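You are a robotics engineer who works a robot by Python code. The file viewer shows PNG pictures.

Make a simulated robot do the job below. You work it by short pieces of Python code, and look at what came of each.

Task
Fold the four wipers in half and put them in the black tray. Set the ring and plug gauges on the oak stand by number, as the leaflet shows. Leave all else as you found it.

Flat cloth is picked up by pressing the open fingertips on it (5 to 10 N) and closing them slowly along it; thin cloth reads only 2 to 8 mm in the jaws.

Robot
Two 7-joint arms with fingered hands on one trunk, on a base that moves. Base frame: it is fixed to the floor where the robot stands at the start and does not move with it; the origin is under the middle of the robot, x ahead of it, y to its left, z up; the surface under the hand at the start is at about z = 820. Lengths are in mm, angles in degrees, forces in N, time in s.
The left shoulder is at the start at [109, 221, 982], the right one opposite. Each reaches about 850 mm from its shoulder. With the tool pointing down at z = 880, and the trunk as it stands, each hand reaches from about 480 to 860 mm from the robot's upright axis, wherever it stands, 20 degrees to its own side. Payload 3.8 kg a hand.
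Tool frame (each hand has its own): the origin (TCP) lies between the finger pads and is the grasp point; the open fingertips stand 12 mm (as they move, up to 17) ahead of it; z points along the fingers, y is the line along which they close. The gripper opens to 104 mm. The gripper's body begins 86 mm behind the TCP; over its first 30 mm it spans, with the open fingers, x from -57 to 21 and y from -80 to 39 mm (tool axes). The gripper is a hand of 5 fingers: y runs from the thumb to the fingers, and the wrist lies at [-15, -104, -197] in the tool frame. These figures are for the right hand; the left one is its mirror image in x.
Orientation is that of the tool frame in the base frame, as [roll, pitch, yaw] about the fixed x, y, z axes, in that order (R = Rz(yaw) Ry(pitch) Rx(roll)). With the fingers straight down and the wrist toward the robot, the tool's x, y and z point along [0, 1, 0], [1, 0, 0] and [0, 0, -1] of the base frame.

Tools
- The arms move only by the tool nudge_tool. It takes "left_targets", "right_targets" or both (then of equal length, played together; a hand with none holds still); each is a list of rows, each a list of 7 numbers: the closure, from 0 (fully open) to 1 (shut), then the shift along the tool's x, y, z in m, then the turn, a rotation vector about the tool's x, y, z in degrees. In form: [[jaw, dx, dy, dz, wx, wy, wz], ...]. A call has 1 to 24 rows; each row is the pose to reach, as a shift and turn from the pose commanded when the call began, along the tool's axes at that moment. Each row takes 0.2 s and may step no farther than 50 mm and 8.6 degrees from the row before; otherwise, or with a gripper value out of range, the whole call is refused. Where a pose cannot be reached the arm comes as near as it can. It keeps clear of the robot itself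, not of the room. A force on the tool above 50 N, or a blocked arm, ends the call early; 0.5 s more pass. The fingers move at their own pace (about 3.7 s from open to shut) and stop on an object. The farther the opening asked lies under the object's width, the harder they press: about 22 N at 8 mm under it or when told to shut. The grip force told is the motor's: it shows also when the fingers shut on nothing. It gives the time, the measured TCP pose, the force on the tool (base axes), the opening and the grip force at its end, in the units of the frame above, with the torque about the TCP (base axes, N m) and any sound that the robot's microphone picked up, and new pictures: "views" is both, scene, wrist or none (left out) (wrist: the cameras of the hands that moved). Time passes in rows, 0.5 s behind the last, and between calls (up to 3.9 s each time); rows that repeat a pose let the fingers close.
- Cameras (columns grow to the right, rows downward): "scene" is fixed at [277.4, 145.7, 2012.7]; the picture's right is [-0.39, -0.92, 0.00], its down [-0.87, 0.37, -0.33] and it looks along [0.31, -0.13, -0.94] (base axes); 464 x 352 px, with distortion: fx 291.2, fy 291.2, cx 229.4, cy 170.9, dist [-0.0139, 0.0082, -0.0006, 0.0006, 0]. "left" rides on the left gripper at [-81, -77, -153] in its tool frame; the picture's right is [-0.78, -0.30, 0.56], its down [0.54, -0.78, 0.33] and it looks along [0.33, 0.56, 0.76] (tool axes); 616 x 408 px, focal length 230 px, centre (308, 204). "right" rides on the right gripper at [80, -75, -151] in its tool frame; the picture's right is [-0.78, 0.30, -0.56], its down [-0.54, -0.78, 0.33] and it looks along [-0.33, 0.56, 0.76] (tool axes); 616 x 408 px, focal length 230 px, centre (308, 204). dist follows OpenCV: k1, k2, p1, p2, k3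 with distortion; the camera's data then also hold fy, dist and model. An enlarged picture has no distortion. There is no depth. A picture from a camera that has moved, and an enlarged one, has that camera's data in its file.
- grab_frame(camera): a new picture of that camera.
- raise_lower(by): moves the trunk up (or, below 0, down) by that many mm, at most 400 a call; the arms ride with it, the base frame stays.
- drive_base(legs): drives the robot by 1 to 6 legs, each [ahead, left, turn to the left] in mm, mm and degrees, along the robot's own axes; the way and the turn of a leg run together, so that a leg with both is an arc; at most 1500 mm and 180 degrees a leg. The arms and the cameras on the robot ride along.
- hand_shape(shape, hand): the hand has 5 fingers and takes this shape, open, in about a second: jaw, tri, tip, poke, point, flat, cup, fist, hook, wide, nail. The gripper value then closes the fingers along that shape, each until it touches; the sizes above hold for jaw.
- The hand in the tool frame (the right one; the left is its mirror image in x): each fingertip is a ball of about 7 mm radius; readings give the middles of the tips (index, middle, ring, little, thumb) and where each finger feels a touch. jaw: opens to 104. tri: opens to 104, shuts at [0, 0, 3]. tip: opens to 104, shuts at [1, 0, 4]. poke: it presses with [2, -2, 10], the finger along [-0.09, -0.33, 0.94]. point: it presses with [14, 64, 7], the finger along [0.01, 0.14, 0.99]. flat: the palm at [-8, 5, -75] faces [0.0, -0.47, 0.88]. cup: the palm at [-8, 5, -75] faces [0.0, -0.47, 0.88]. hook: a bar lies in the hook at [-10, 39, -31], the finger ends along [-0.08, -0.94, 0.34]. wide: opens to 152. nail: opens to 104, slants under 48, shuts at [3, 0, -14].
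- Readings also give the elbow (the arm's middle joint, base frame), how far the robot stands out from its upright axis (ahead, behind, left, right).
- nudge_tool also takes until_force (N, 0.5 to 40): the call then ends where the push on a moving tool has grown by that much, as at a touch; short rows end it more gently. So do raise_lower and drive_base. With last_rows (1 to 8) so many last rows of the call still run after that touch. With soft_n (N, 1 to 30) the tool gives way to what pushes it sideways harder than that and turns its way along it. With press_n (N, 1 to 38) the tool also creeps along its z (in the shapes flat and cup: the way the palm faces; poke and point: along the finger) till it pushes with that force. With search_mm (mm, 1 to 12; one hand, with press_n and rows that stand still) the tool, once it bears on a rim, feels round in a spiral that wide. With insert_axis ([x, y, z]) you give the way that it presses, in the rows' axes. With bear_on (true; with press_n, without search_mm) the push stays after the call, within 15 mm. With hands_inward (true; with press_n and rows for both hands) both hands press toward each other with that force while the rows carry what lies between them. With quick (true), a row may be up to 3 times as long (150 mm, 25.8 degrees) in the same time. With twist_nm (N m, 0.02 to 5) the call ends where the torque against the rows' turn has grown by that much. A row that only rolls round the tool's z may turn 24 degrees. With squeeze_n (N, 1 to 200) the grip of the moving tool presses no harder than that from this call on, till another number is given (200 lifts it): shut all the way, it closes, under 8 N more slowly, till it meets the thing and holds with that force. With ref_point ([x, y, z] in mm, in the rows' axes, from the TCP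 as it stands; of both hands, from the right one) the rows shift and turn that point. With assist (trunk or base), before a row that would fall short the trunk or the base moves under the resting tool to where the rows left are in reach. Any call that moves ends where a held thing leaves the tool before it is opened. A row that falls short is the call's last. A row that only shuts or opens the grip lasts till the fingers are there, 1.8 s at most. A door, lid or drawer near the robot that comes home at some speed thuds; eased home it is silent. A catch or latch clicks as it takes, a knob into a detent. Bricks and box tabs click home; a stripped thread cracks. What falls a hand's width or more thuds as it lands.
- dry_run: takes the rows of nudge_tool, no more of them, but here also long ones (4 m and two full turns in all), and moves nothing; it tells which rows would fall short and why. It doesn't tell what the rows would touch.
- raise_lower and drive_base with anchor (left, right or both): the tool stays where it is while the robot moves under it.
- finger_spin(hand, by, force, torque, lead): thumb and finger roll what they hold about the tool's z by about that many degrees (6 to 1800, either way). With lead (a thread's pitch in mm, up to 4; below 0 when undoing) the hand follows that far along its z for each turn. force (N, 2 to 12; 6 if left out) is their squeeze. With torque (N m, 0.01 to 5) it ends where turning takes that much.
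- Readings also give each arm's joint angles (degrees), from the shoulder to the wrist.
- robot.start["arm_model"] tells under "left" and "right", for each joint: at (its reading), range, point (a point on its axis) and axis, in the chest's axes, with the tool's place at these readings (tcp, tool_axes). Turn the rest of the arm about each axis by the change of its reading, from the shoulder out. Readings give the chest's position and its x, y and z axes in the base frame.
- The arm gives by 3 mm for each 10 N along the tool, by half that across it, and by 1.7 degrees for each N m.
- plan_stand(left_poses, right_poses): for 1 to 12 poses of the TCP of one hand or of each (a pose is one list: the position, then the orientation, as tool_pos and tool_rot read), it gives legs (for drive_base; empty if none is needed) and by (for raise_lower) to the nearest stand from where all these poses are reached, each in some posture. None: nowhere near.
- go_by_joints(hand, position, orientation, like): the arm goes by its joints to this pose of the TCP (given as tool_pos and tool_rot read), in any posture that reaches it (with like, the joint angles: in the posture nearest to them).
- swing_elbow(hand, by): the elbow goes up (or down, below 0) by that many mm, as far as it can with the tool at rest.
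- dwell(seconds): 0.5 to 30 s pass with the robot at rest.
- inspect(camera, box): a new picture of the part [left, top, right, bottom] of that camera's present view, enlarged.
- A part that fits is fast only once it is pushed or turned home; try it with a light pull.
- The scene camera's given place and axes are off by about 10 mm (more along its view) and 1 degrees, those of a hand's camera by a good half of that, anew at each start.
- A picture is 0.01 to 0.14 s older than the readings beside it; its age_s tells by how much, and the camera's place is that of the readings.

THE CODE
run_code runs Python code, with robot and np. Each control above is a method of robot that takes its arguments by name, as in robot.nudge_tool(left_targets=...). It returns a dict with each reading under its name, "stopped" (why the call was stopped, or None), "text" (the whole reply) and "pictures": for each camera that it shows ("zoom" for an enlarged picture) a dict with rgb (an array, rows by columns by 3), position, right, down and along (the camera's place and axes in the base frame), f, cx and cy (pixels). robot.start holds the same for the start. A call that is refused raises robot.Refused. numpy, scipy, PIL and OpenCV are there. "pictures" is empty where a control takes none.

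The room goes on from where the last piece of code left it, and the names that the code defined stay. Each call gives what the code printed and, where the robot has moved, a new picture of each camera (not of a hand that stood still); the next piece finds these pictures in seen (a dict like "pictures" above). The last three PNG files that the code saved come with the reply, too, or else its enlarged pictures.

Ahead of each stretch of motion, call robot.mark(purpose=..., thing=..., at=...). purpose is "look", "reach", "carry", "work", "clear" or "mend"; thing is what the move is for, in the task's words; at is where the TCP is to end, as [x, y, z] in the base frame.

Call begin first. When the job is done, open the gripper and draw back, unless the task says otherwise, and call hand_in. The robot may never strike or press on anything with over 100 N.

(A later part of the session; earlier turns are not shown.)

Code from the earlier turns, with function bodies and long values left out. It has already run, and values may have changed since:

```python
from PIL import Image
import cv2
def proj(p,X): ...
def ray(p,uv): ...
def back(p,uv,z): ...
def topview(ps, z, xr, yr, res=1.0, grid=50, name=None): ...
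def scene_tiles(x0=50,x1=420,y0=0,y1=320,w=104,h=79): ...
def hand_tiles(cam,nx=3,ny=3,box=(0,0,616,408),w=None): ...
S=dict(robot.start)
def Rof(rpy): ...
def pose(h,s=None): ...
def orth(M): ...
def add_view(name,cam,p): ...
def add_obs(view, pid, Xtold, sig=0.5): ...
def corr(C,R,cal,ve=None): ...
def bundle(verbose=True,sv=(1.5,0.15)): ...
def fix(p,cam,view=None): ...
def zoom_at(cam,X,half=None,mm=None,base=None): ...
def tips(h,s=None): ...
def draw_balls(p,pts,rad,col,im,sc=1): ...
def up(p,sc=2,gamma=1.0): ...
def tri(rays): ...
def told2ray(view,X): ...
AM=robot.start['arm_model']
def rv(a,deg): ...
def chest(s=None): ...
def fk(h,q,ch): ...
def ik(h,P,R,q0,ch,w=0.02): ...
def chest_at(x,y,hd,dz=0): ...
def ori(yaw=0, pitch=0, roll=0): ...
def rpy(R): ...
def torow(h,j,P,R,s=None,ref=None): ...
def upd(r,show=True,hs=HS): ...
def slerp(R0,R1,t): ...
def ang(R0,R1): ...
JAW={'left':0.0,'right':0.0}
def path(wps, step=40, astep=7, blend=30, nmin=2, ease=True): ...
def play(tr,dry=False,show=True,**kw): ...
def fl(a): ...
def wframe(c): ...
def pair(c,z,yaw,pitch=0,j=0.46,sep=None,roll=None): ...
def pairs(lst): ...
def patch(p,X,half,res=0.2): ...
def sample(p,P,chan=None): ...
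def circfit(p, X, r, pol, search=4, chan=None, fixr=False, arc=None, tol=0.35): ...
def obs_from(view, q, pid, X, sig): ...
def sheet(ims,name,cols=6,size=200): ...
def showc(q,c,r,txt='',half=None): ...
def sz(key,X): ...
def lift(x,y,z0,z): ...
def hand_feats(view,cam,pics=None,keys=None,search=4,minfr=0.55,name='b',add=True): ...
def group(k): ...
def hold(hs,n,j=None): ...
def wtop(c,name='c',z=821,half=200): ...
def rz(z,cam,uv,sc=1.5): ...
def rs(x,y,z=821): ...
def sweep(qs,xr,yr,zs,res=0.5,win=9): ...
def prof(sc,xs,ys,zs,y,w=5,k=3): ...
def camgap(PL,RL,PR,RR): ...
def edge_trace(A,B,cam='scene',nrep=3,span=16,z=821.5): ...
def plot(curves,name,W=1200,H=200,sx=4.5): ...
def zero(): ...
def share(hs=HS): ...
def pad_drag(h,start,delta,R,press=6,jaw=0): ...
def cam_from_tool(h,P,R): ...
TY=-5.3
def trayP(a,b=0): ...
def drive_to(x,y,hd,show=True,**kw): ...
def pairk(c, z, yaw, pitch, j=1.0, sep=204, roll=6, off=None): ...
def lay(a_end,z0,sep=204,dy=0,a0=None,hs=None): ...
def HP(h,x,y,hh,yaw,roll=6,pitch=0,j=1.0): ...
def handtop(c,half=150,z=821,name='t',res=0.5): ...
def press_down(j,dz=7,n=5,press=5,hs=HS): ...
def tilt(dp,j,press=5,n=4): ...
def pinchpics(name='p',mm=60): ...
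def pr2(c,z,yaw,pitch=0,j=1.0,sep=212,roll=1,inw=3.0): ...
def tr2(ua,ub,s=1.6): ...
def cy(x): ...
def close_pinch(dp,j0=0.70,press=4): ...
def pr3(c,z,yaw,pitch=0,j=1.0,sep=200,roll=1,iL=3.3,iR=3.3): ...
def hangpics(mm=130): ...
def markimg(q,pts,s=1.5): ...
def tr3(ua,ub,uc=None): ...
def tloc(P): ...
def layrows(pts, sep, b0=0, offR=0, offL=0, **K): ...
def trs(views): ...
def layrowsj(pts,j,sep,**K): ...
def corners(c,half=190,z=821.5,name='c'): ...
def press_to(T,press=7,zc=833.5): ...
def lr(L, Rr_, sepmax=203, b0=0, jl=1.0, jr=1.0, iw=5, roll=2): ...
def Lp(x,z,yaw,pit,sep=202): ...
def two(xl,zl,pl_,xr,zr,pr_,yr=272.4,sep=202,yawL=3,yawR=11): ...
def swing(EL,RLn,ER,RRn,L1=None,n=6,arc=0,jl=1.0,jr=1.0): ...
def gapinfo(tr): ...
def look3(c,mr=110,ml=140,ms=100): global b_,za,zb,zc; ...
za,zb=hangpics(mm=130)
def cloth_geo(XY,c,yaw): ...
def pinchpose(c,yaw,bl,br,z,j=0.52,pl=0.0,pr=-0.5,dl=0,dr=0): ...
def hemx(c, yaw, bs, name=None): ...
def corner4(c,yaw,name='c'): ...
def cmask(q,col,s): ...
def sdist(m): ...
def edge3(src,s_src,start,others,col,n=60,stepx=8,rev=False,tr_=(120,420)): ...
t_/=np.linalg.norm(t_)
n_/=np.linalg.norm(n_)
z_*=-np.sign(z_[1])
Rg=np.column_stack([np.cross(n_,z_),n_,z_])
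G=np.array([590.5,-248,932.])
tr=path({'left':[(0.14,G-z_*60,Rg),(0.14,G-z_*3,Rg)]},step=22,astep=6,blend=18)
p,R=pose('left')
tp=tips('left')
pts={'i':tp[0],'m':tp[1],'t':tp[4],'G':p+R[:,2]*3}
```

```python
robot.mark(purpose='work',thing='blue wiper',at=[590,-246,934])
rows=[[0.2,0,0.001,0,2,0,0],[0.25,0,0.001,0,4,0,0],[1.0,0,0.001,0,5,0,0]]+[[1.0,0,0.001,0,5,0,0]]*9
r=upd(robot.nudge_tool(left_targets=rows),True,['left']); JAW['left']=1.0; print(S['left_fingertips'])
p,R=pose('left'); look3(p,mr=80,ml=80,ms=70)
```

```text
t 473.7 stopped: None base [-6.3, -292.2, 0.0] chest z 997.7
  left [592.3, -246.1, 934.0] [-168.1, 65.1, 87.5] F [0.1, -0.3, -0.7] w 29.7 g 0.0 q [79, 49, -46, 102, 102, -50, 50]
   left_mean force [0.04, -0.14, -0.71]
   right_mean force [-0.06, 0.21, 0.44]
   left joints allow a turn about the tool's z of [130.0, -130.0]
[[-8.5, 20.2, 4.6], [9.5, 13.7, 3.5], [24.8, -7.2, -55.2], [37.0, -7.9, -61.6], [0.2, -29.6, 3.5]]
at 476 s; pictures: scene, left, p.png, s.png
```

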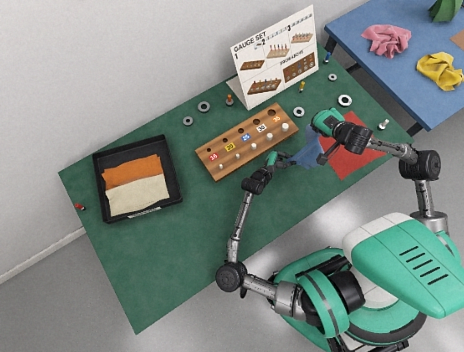

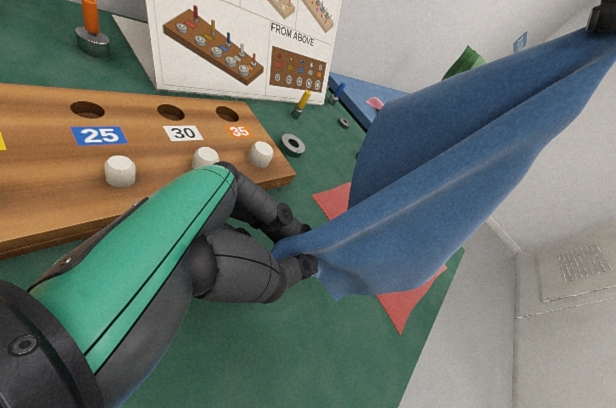

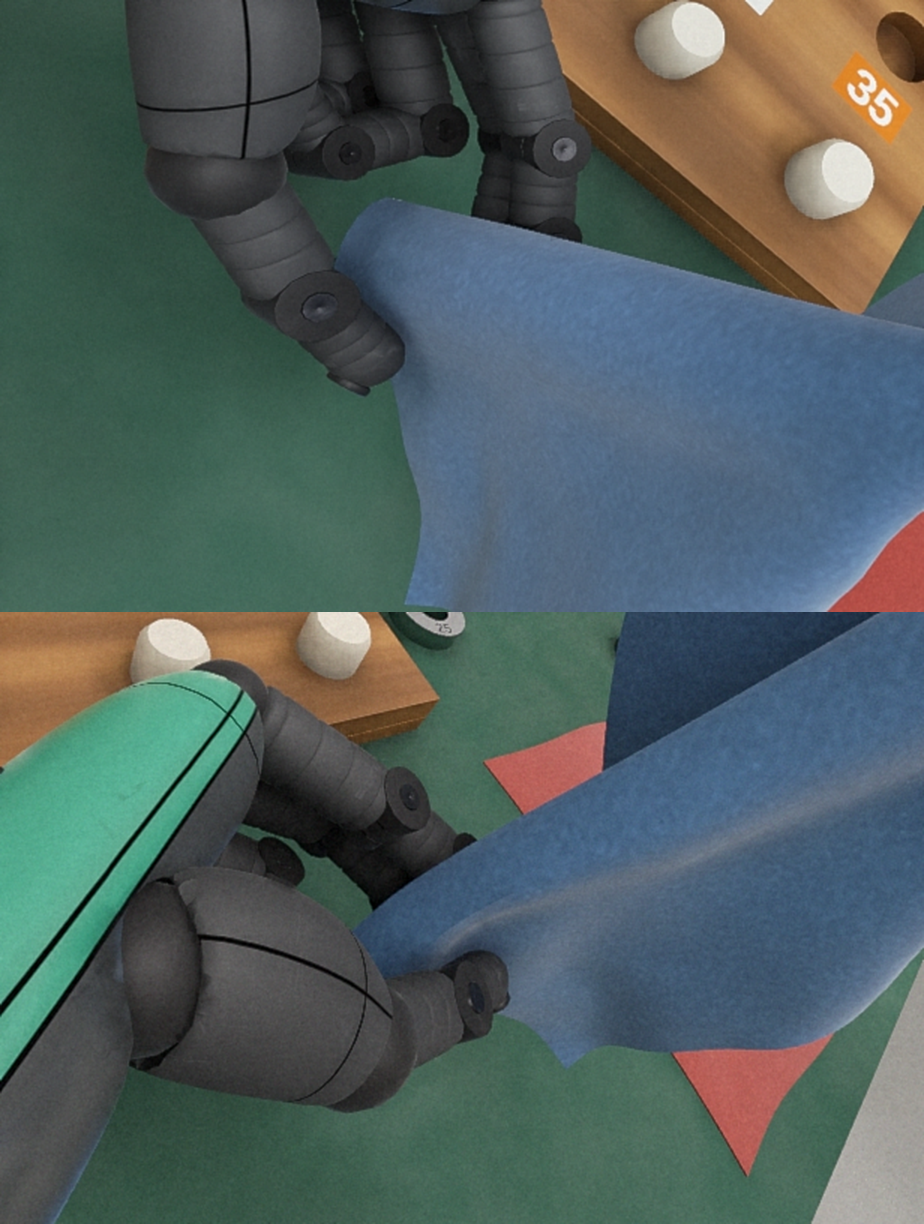

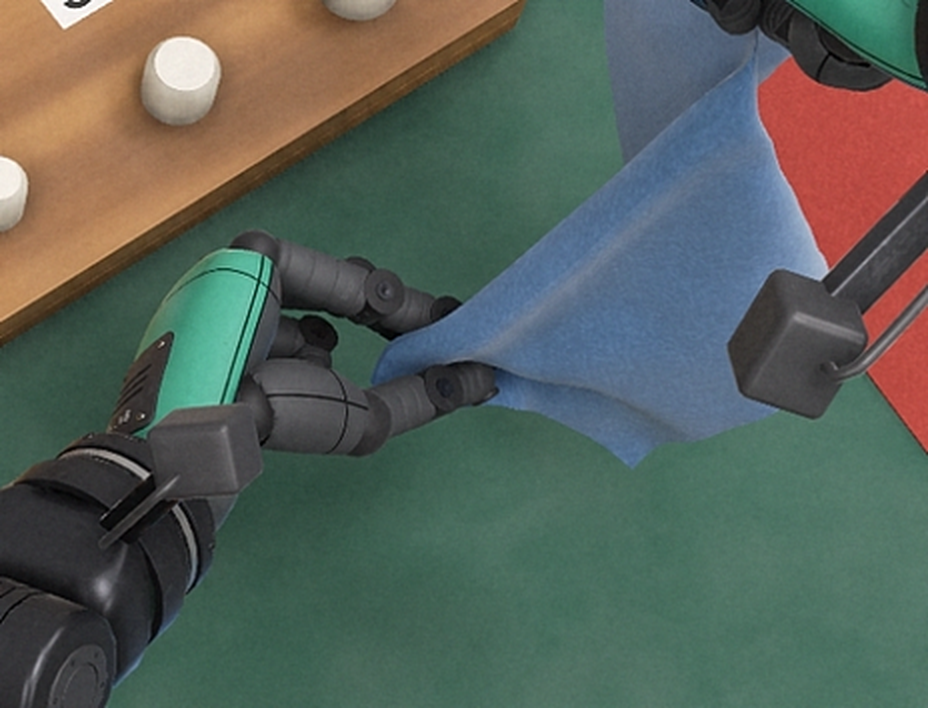

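```python
g=robot.grab_frame(camera='left'); print({k:g[k] for k in g if k.startswith('left')})
print(np.linalg.norm(pose('left')[0]-pose('right')[0]))
E=pr3((570,-262),1000,TY,8,sep=196,roll=3,iL=5,iR=5)
wp=swing(E['left'][1]-[0,0,8],E['left'][2],E['right'][1]+[0,0,4],E['right'][2],arc=10)
tr=path(wp,step=24,astep=6.5,blend=5); gapinfo(tr)
play(tr,dry=True)
```

```text
{}
204.25662779944244
12 gap [159, 149, 137, 125, 112, 99, 85, 71, 57, 43, 32, 28]
['every row is in reach']
at 476 s; pictures: scene
```

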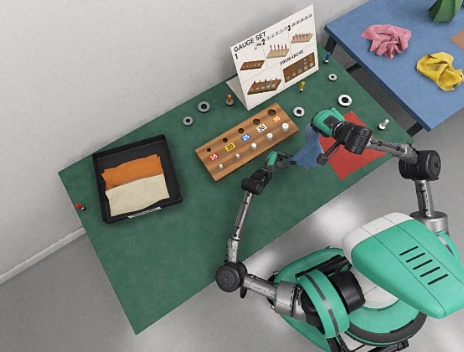

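```python
robot.mark(purpose='work',thing='blue wiper',at=[round(a) for a in tr['right'][-1][1]])
r=play(tr); print(S['right_fingertips'],S['left_fingertips'])
```

```text
t 479.8 stopped: None base [-6.3, -292.2, 0.0] chest z 997.3
  left [578.2, -165.0, 991.5] [171.9, 3.2, 79.3] F [-0.1, -0.7, -0.7] w 0.0 g 22.3 q [112, 48, -59, 112, 69, -89, 49]
  right [560.5, -360.5, 1004.5] [172.5, -3.1, 90.2] F [0.1, 1.1, 0.5] w 3.2 g 22.4 q [122, 38, -67, 111, 67, -97, 67]
   left joints allow a turn about the tool's z of [140.0, -140.0]
   right joints allow a turn about the tool's z of [130.0, -150.0]
[[8.6, 7.3, 4.4], [-11.2, 7.0, 1.4], [-24.4, -3.9, -64.7], [-37.1, -5.5, -70.6], [-0.7, -3.3, 1.1]] [[-9.2, 3.2, 3.7], [8.9, 0.4, 3.6], [24.8, -4.4, -66.3], [36.5, -6.2, -70.5], [-0.4, -8.7, 3.4]]
at 480 s; pictures: scene, right, left
```

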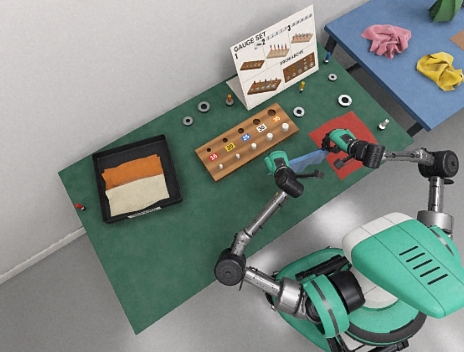

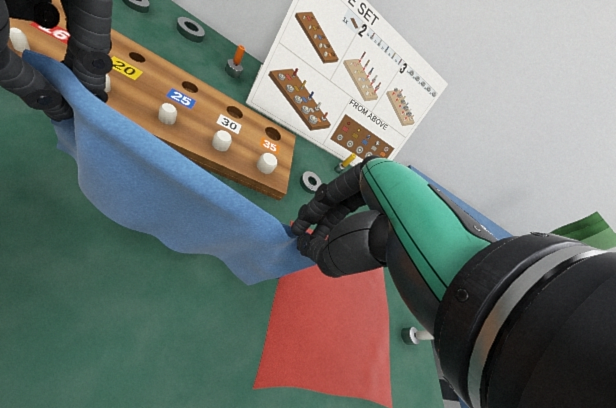

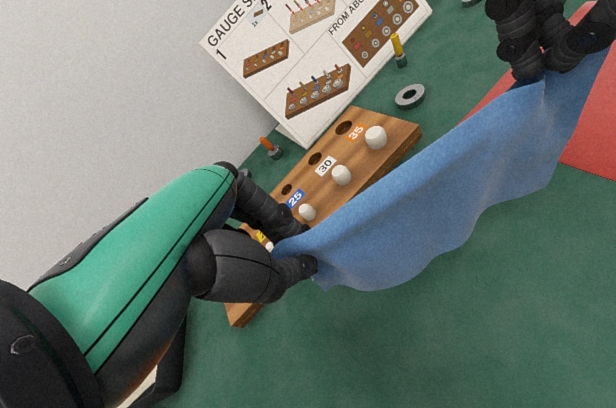

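```python
za,zb=hangpics(mm=130)
b_=robot.grab_frame(camera='scene')['pictures']['scene']; _=wtop((808,365),'c',half=190,z=826)
```

```text
at 481 s; pictures: p.png, s.png, c.png
```

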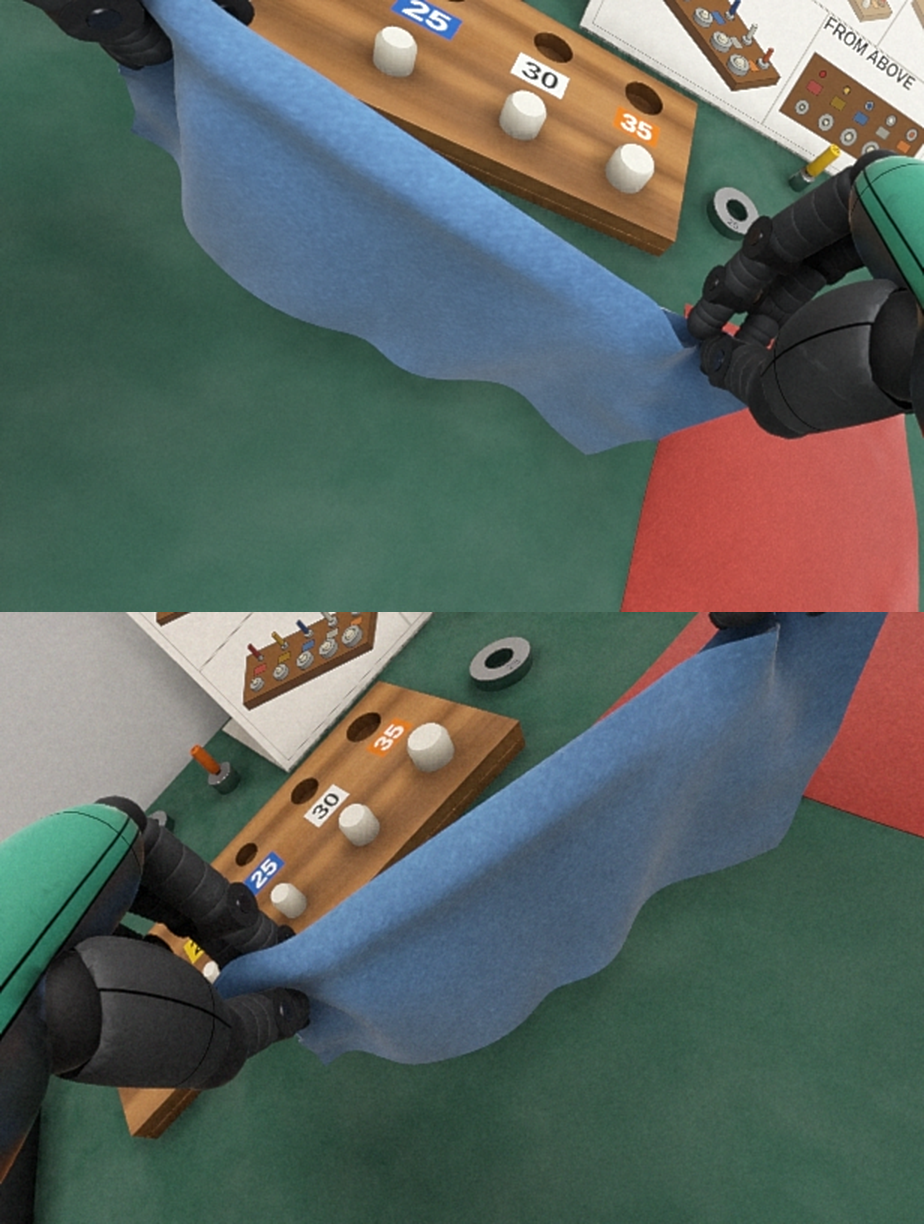

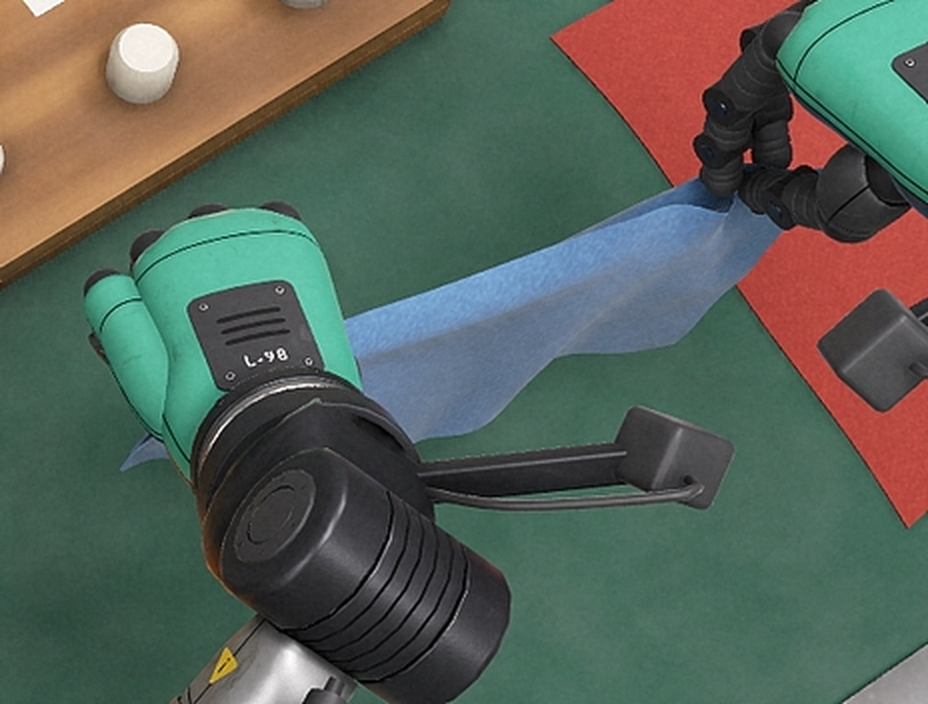

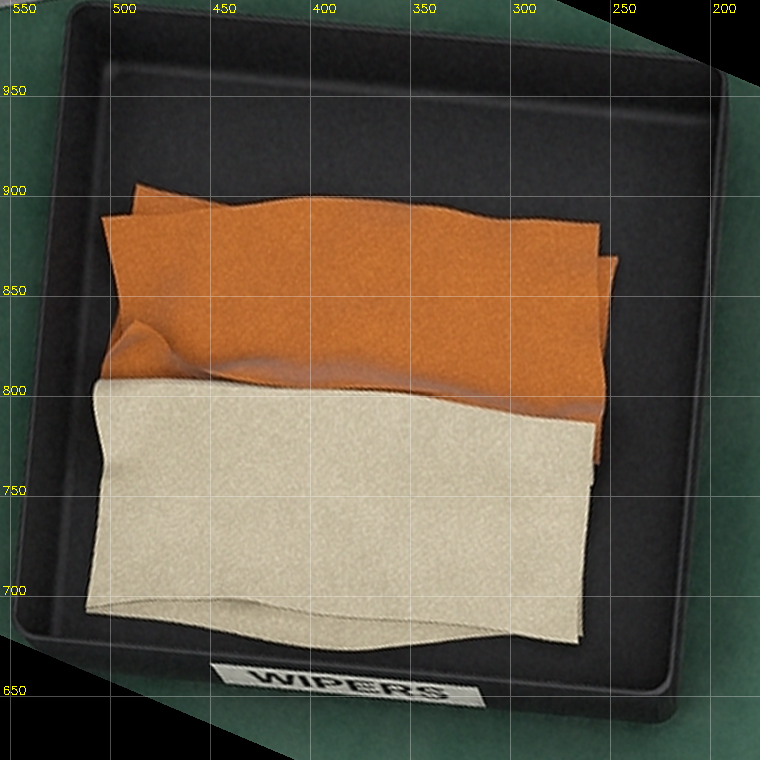

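```python
for nm,ua,ub in [('nl',(134,131),(326,452)),('fl',(120,68),(299,425)),('nr',(589,454),(780,235)),('m1',(368,340),(549,378)),('m2',(505,385),(650,283))]:
    X,e=tr3(ua,ub); print(nm,X.round(1),np.round(e,1))
ims=[zoom_at('left',[570,-135,890],mm=45)['rgb'],zoom_at('right',[570,-135,900],mm=50)['rgb']]
Image.fromarray(np.vstack([np.array(Image.fromarray(i).resize((924,612),Image.LANCZOS)) for i in ims])).save('p.png')
```

```text
nl [ 586.3 -129.1  895.8] [0.2 0.2]
fl [ 573.6 -146.9  956.9] [0.1 0.1]
nr [ 560.3 -369.4  852.9] [1.5 1.5]
m1 [ 560.8 -243.8  868.3] [0.1 0.1]
m2 [ 568.5 -309.   872.4] [0.2 0.2]
at 481 s; pictures: p.png
```

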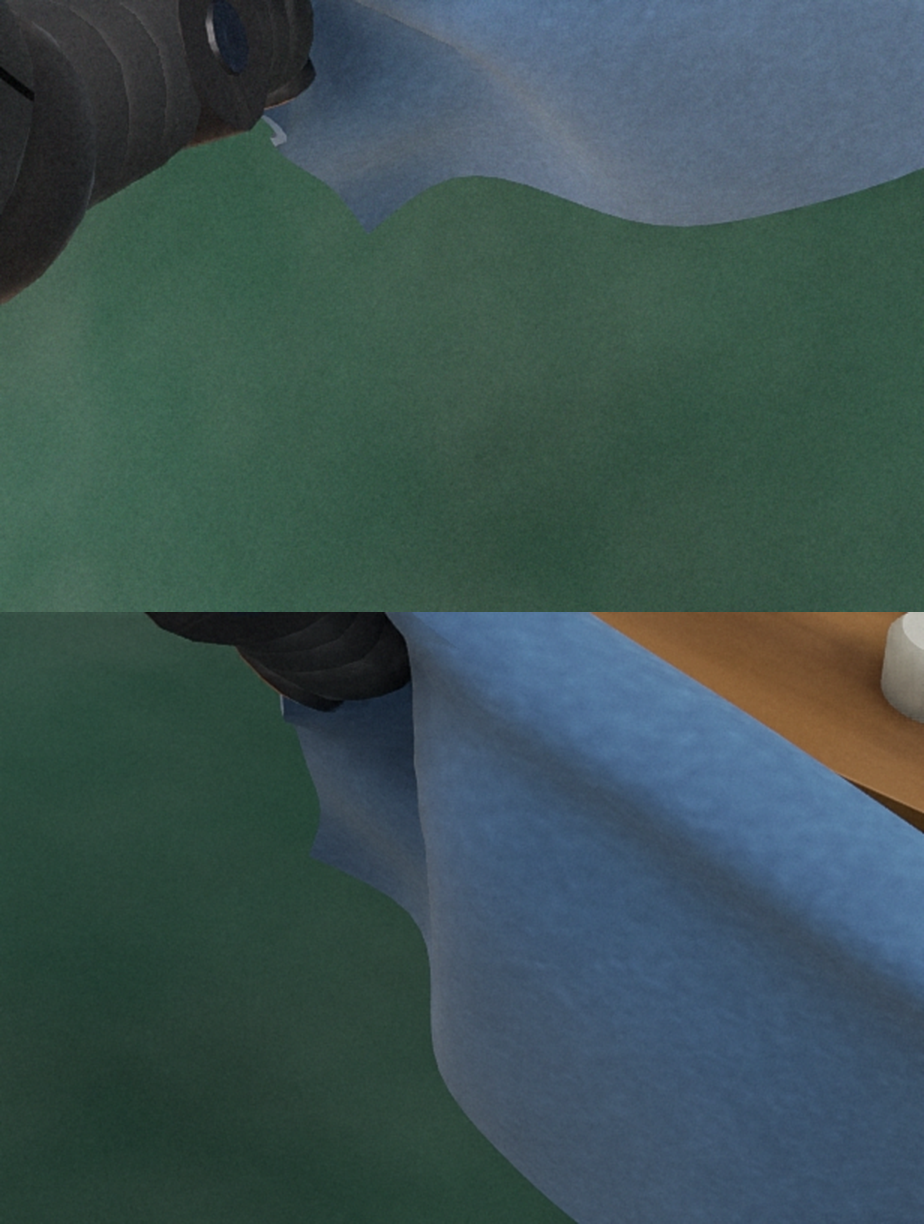

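```python
b_=robot.grab_frame(camera='scene')['pictures']['scene']
c=[565,-372,900]
za=fix(zoom_at('right',[562,-372,905],mm=60),'right'); zb=fix(zoom_at('left',[565,-372,925],mm=85),'left'); zc=fix(zoom_at('scene',[565,-365,930],mm=60,base=b_),'scene')
Image.fromarray(np.vstack([markimg(za,{}),markimg(zb,{})])).save('p.png'); Image.fromarray(markimg(zc,{},2)).save('s.png')
```

```text
at 481 s; pictures: p.png, s.png
```

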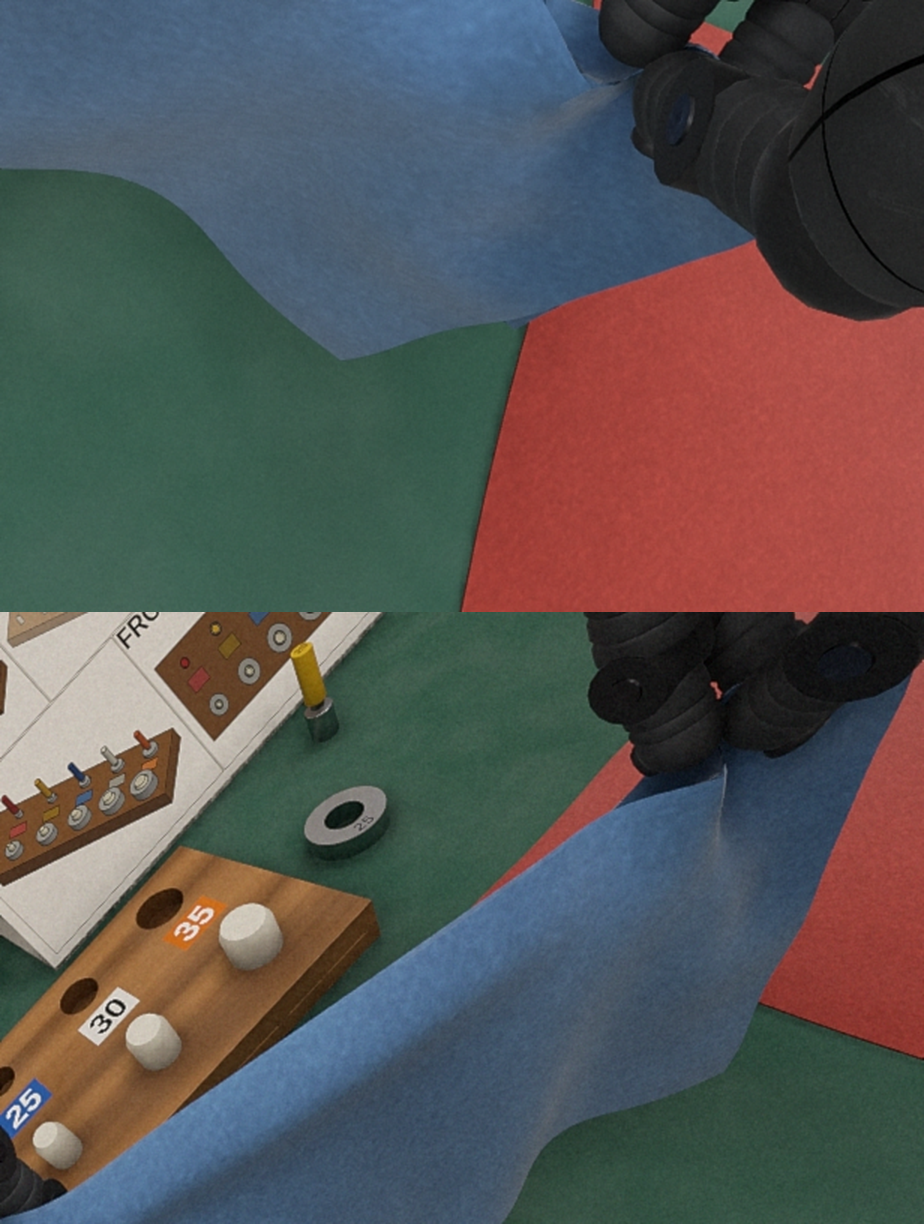

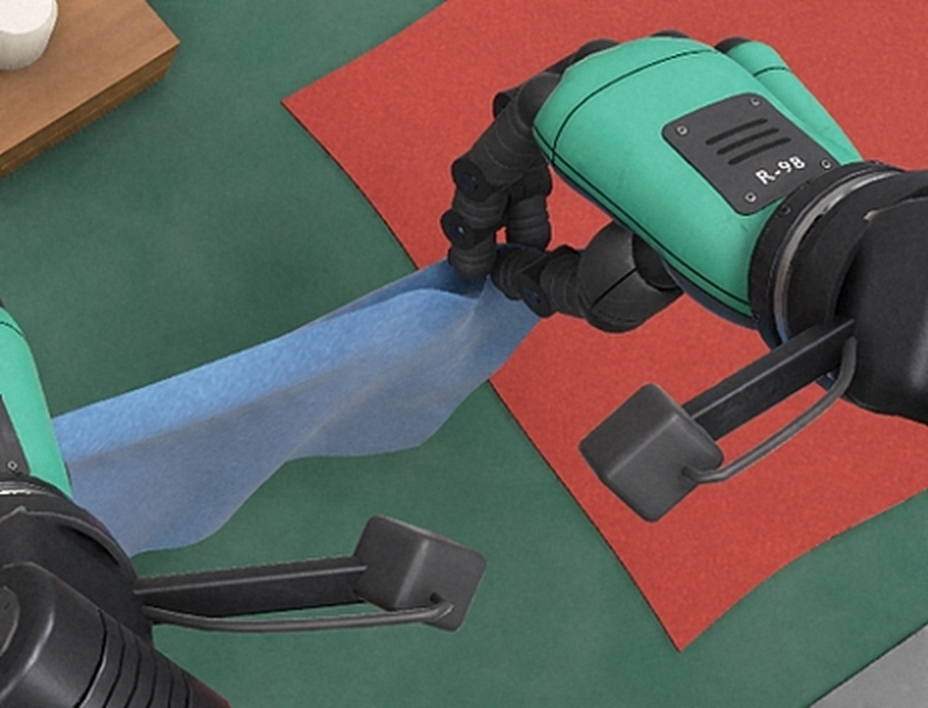

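```python
X,e=tr3((342,360),(725,460),(418,446)); print('nr',X.round(1),np.round(e,1))
X,e=tr3((584,78),(724,155)); print('crease',X.round(1),np.round(e,1))
d=ray(za,np.array([512,328])/1.5)
for t in range(220,320,10):
    X=za['position']+d*t; print(t,X.round(1),round(np.linalg.norm(X-tips('right')[4])))
print(tips('right')[[0,1,4]].round(1), tips('left')[[0,1,4]].round(1))
```

```text
nr [ 558.8 -367.4  856.6] [0.8 0.9 0.7]
crease [ 562.2 -346.3  997.1] [0. 0.]
220 [ 536.4 -359.1  968.4] 40
230 [ 540.  -362.5  959.8] 47
240 [ 543.6 -365.9  951.1] 54
250 [ 547.2 -369.3  942.4] 62
260 [ 550.8 -372.7  933.7] 71
270 [ 554.4 -376.1  925. ] 79
280 [ 558.  -379.5  916.3] 89
290 [ 561.7 -382.9  907.6] 98
300 [ 565.3 -386.3  898.9] 107
310 [ 568.9 -389.7  890.3] 117
[[ 568.3 -351.7 1001.6]
 [ 567.7 -371.6 1003.4]
 [ 557.4 -361.1 1002.9]] [[ 580.1 -174.9  988.8]
 [ 580.7 -156.6  987.5]
 [ 570.1 -164.1  986.9]]
at 481 s; pictures: none, as the robot has not moved
```

```python
zc=fix(zoom_at('scene',[580,-140,900],mm=40,base=b_),'scene')
za=fix(zoom_at('right',[575,-155,985],mm=50),'right'); zb=fix(zoom_at('left',[575,-160,995],mm=40),'left')
Image.fromarray(markimg(zc,{'nl':[586.3,-129.1,895.8],'k':[573.6,-146.9,956.9]},2)).save('s.png')
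Image.fromarray(np.vstack([markimg(za,{}),markimg(zb,{})])).save('p.png')
```

```text
at 481 s; pictures: s.png, p.png
```

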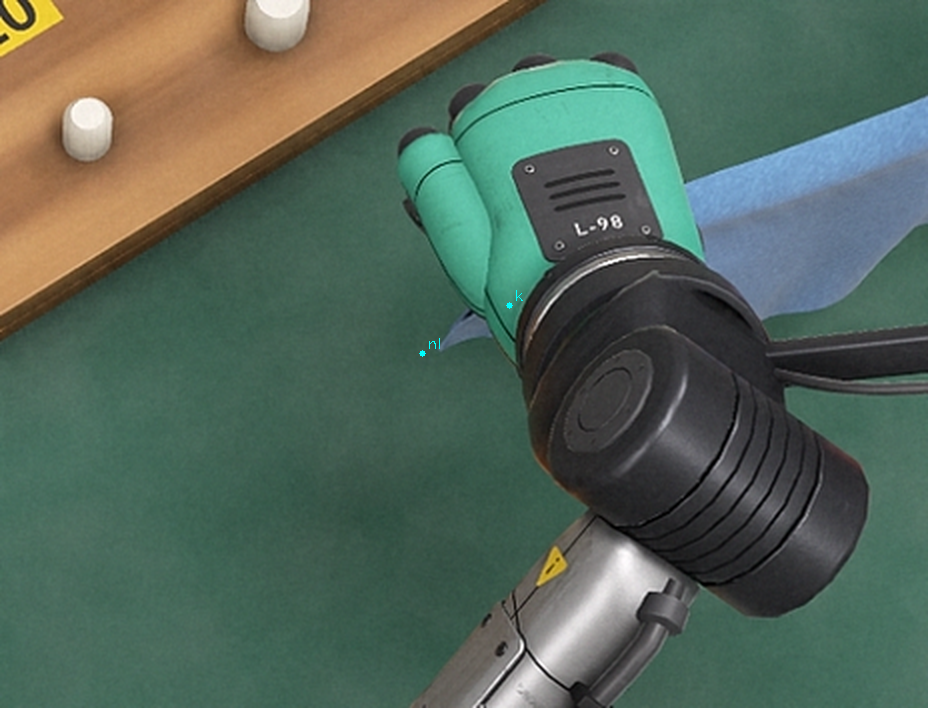

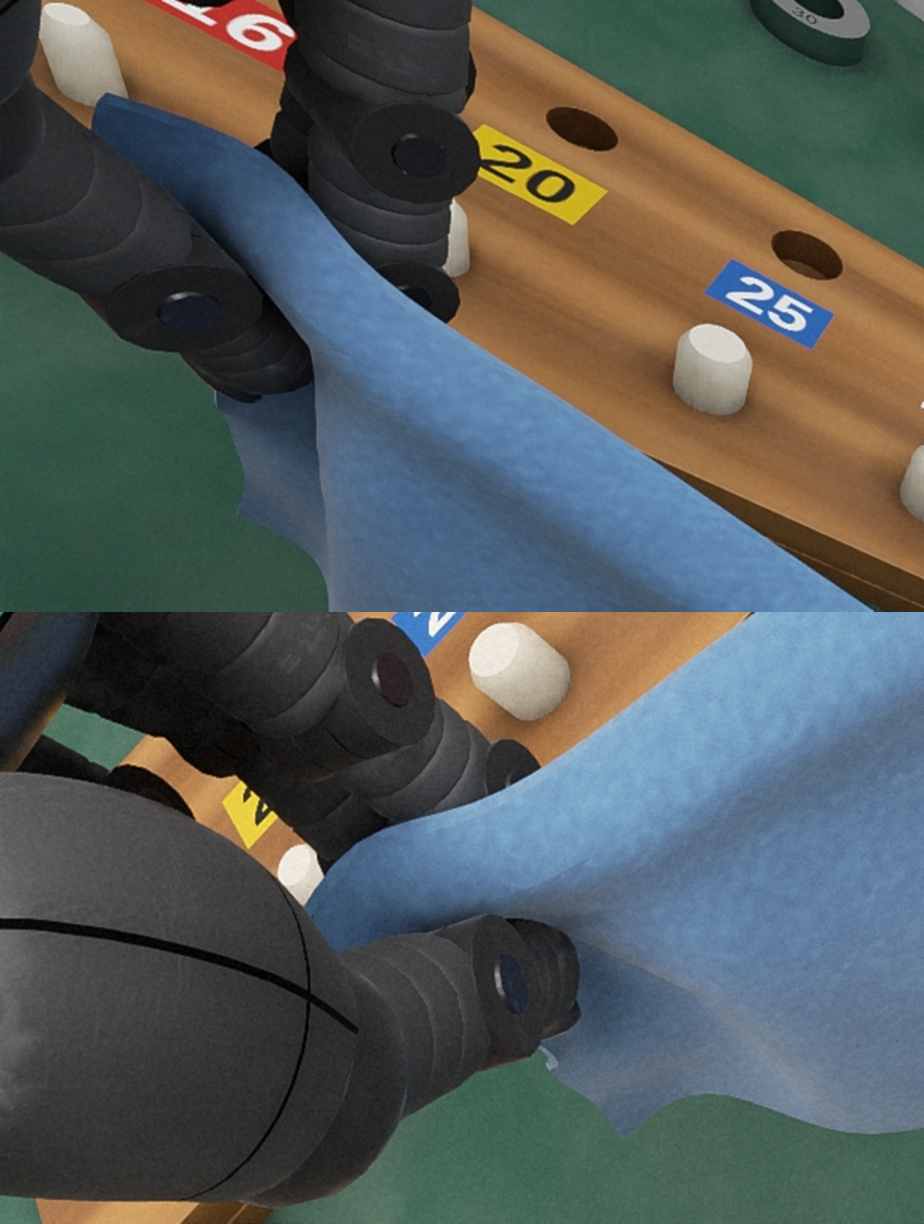

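```python
wp=swing((585,-215,1135),ori(-6,5,18),(578,-297,957),ori(-3,0,58),arc=30)
tr=path(wp,step=24,astep=6,blend=5); gapinfo(tr)
print([int(P[2]) for j,P,R in tr['right']])
play(tr,dry=True)
```

```text
12 gap [31, 36, 43, 50, 58, 68, 76, 86, 94, 103, 109, 112]
[1005, 1008, 1010, 1010, 1007, 1002, 994, 986, 976, 967, 960, 957]
['every row is in reach']
at 481 s; pictures: scene
```

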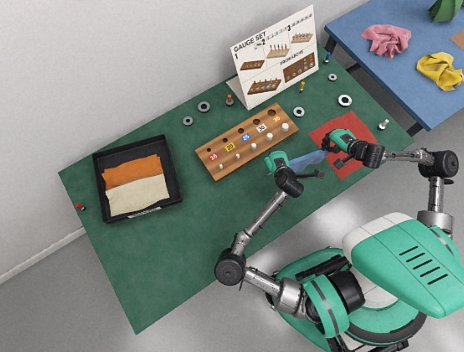

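```python
robot.mark(purpose='mend',thing='blue wiper',at=[578,-297,957])
j,P,R=tr['right'][-1]
r=play(tr,show=False); print(r['stopped'],S['left_fingertips'])
pr,Rr=pose('right')
r=play({'right':[(0.2,pr-Rr[:,2]*d,Rr) for d in (0,4,12,24,38,52,62,68)]})
```

```text
None [[-9.2, 3.2, 3.7], [8.9, 0.4, 3.6], [24.8, -4.4, -66.3], [36.5, -6.2, -70.5], [-0.4, -8.7, 3.4]]
t 487.2 stopped: None base [-6.3, -292.2, 0.0] chest z 996.3
  right [574.4, -354.5, 992.7] [179.3, -57.9, 87.5] F [-0.1, 0.3, 0.7] w 82.6 g 0.0 q [92, 61, -50, 119, 81, -50, 81]
   right joints allow a turn about the tool's z of [150.0, -210.0]
at 487 s; pictures: scene, right, left
```

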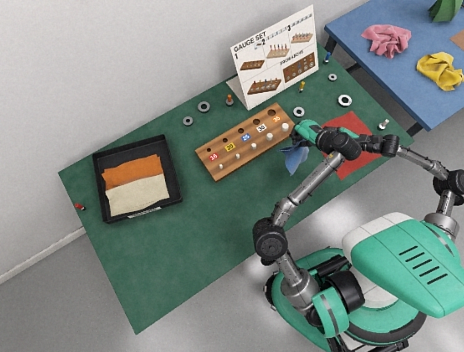

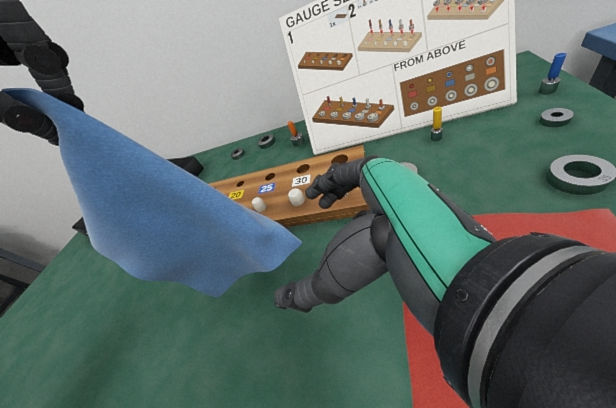

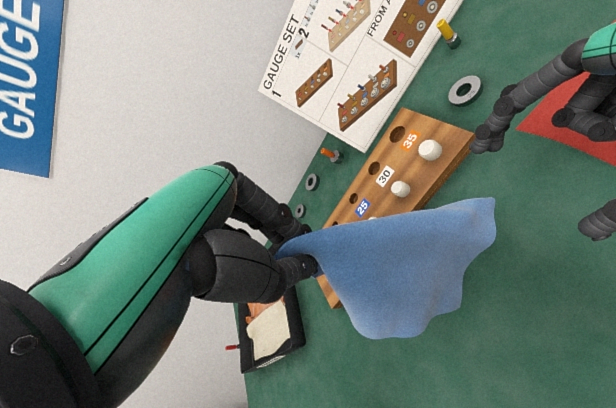

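```python
look3([578,-275,950],mr=100,ml=90,ms=100)
```

```text
at 490 s; pictures: p.png, s.png
```

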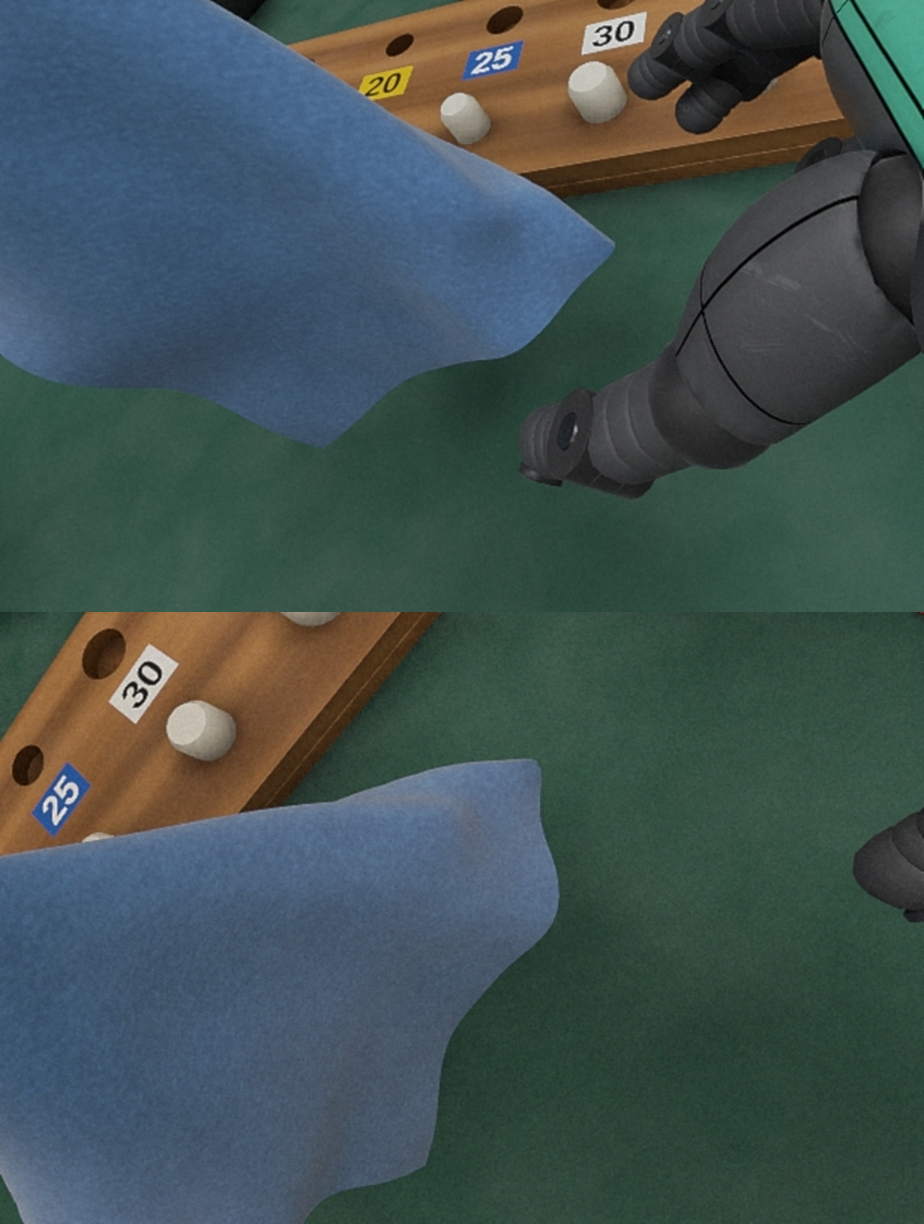

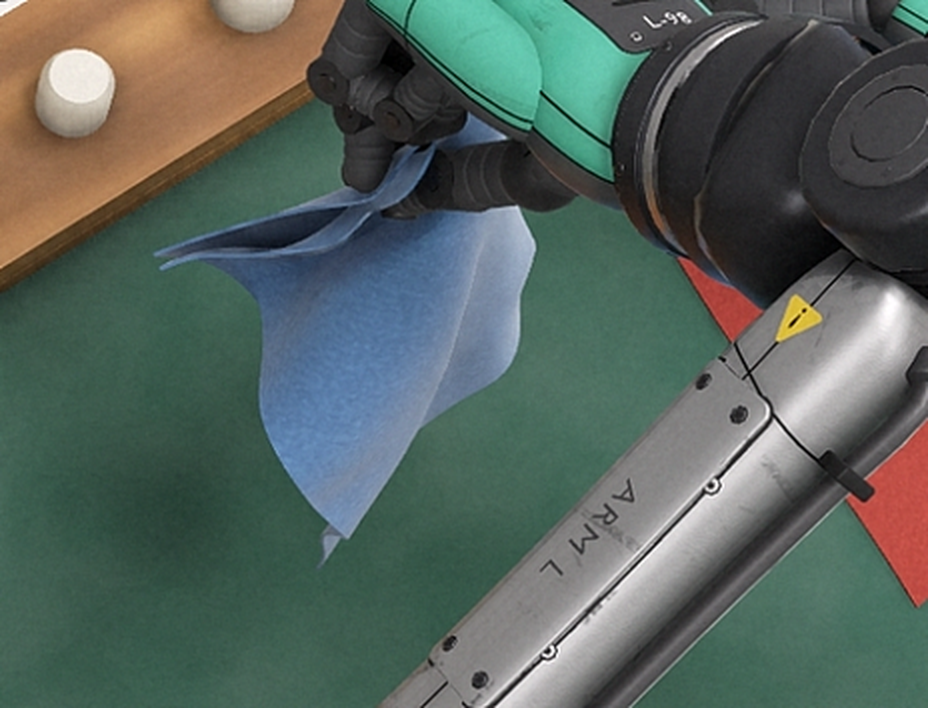

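```python
X,e=tr3((325,447),(426,553)); print('nr',X.round(1),np.round(e,1)); NRc=X
X,e=tr3((615,243),(537,150)); print('tip',X.round(1),np.round(e,1)); TIP=X
pl=tips('left')[4]
E_=edge3(za,1.5,np.array([325,447]),[(zb,1.5)],'blue',n=32,stepx=10)
pts=[NRc]
for u,d,res in E_[1:]:
    if not res[0]: print(u,'none'); continue
    c=[za['position']+d*t for t in res[0]]; c=min(c,key=lambda X:np.linalg.norm(X-pts[-1])); pts.append(c)
pts=np.array(pts); sm=np.array([pts[max(0,i-1):i+2].mean(0) if 0<i<len(pts)-1 else pts[i] for i in range(len(pts))])
s_=np.concatenate([[0],np.cumsum(np.linalg.norm(np.diff(sm,axis=0),axis=1))])
for p,s in zip(sm,s_): print(p.round(1),round(s),round(np.linalg.norm(p-pl)), round(np.hypot(228,96-s)))
print(np.linalg.norm(TIP-pl))
for nm,u in [('c1',(321,568)),('c2',(345,540))]:
    d=ray(zc,np.array(u)/2); print(nm,[(zc['position']+d*(z-zc['position'][2])/d[2]).round().tolist() for z in (880,900,930,980)])
print(proj(zc,NRc)*2,proj(zc,TIP)*2)
```

```text
nr [ 535.5 -207.8  910.6] [0.8 0.8]
tip [ 605.6 -319.1  942.9] [1.8 1.8]
[ 535.5 -207.8  910.6] 0 224 247
[ 538.6 -214.4  914.6] 8 220 244
[ 541.7 -219.8  917.3] 15 216 242
[ 544.7 -224.   918.9] 20 215 240
[ 547.9 -227.9  920.3] 26 213 239
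[ 551.1 -232.   922. ] 31 211 237
[ 554.1 -236.1  923.7] 37 210 236
[ 556.7 -240.4  925.2] 42 208 234
[ 558.9 -244.7  926.7] 47 207 233
[ 560.5 -249.6  928.4] 52 206 232
[ 561.6 -254.8  930.5] 58 205 231
[ 562.5 -259.7  932. ] 63 204 230
[ 563.4 -264.4  933.4] 68 204 230
[ 564.  -269.2  934.8] 73 204 229
[ 564.6 -274.   936.3] 78 204 229
[ 564.9 -278.6  937.6] 83 204 228
[ 565.3 -282.9  938.4] 87 205 228
[ 566.1 -286.6  938.6] 91 206 228
[ 567.4 -289.7  938.1] 95 207 228
[ 569.4 -292.4  937.6] 98 209 228
[ 571.8 -295.3  937.6] 102 210 228
[ 574.8 -298.   937.7] 106 211 228
[ 578.2 -300.3  937.7] 110 212 228
[ 581.7 -302.3  937.7] 114 212 229
[ 585.4 -304.1  937.8] 118 213 229
[ 588.9 -306.   938.2] 122 214 229
[ 592.3 -308.4  939. ] 126 214 230
[ 595.4 -311.3  940.3] 131 215 231
[ 598.4 -314.5  941.5] 135 215 231
[ 602.3 -316.7  941.3] 140 217 232
[ 607.1 -316.3  939.5] 145 219 233
[ 612.6 -313.4  936. ] 152 222 235
217.21391379229487
c1 [[545.0, -220.0, 880.0], [540.0, -214.0, 900.0], [533.0, -204.0, 930.0], [522.0, -188.0, 980.0]]
c2 [[551.0, -233.0, 880.0], [546.0, -226.0, 900.0], [539.0, -216.0, 930.0], [527.0, -199.0, 980.0]]
[317.2 576.9] [535.  243.9]
at 490 s; pictures: none, as the robot has not moved
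```

```python
z1=zoom_at('right',TIP+[-5,10,10],mm=32); z2=zoom_at('left',TIP+[-5,10,10],mm=42); z3=zoom_at('scene',TIP+[-10,30,20],mm=40,base=b_)
def enh(i):
    a=np.array(Image.fromarray(i).resize((924,612),Image.LANCZOS)).astype(float); a=cv2.GaussianBlur(a,(0,0),1.5)
    lo,hi=np.percentile(a,1),np.percentile(a,99); return np.clip((a-lo)/(hi-lo)*255,0,255).astype(np.uint8)
Image.fromarray(np.vstack([enh(z1['rgb']),enh(z2['rgb'])])).save('p.png'); Image.fromarray(enh(z3['rgb'])).save('s.png')
```

```text
at 490 s; pictures: p.png, s.png
```

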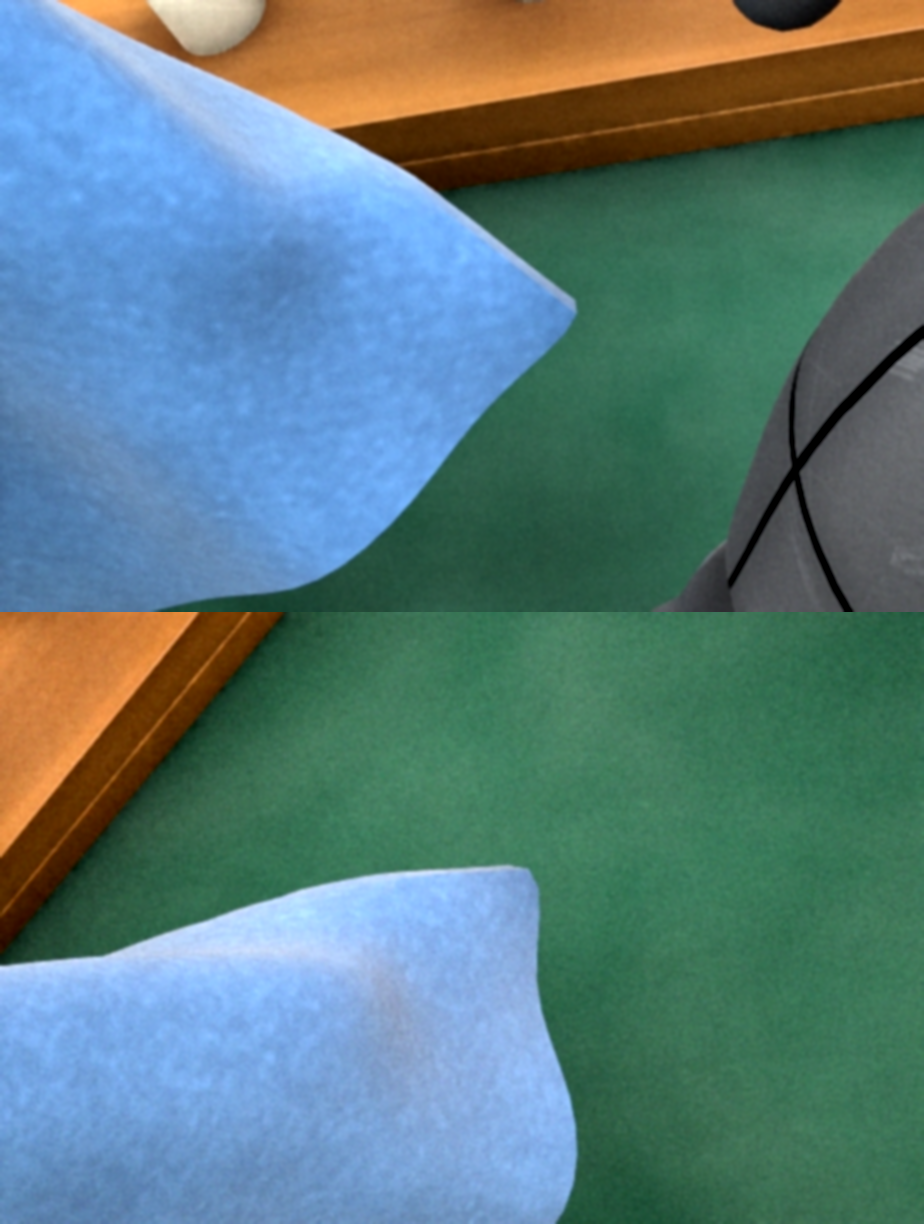

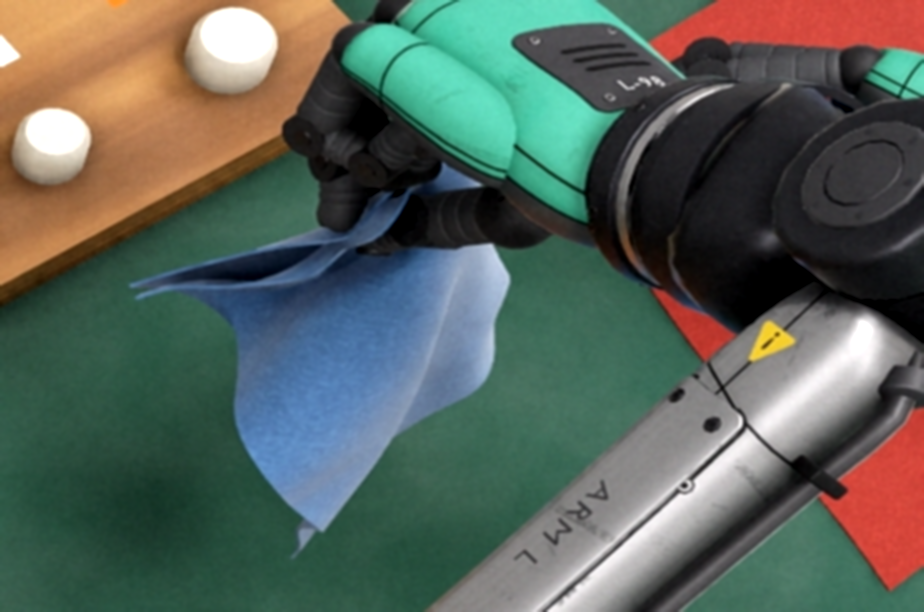

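```python
pl,Rl=pose('left'); pr,Rr=pose('right')
PL=pl+[0,0,105]; RRn=ori(-12,0,84); PR=np.array([585,-365,985.])
print(ik('left',PL,Rl,np.array(S['left_joint angles']),chest()),S['left_joint angles'],AM['left']['range'])
q,e1,e2=ik('right',PR,RRn,np.array(S['right_joint angles']),chest()); print(q,e1,e2)
cam=PR+RRn@[80,-75,-151]; print('cam',cam,(cam-np.array([585,-290,937+105]))@[0,0.37,0.93],'wrist',PR+RRn@[-15,-104,-197],S['right_elbow'] if 'right_elbow' in S else [k for k in S])
tr=path({'left':[(1.0,PL,Rl)],'right':[(0.2,PR,RRn)]},step=20,astep=5); gapinfo(tr); play(tr,dry=True)
```

```text
(array([ 154.8,    5.3,  -74.2,   45.6,   70.6, -107.8,   21.7]), np.float64(0.011982978650252626), np.float64(0.004919643693878856)) [143.2, 19.2, -74.7, 77.2, 70.7, -107.0, 38.7] [[-66.0, 170.0], [-23.0, 147.0], [-147.0, 147.0], [2.0, 144.0], [-164.0, 164.0], [-115.0, 115.0], [-172.0, 172.0]]
[ 61.4  61.9 -34.1 125.6  55.7 -26.7 107.5] 0.00880684363316433 0.008667925933769078
cam [ 482.2 -488.1 1080.3] -37.64239213716095 wrist [ 442.2 -536.6  990.7] [266.2, -752.0, 947.1]
8 gap [122, 141, 168, 195, 222, 250, 271, 280]
['every row is in reach']
at 490 s; pictures: scene
```

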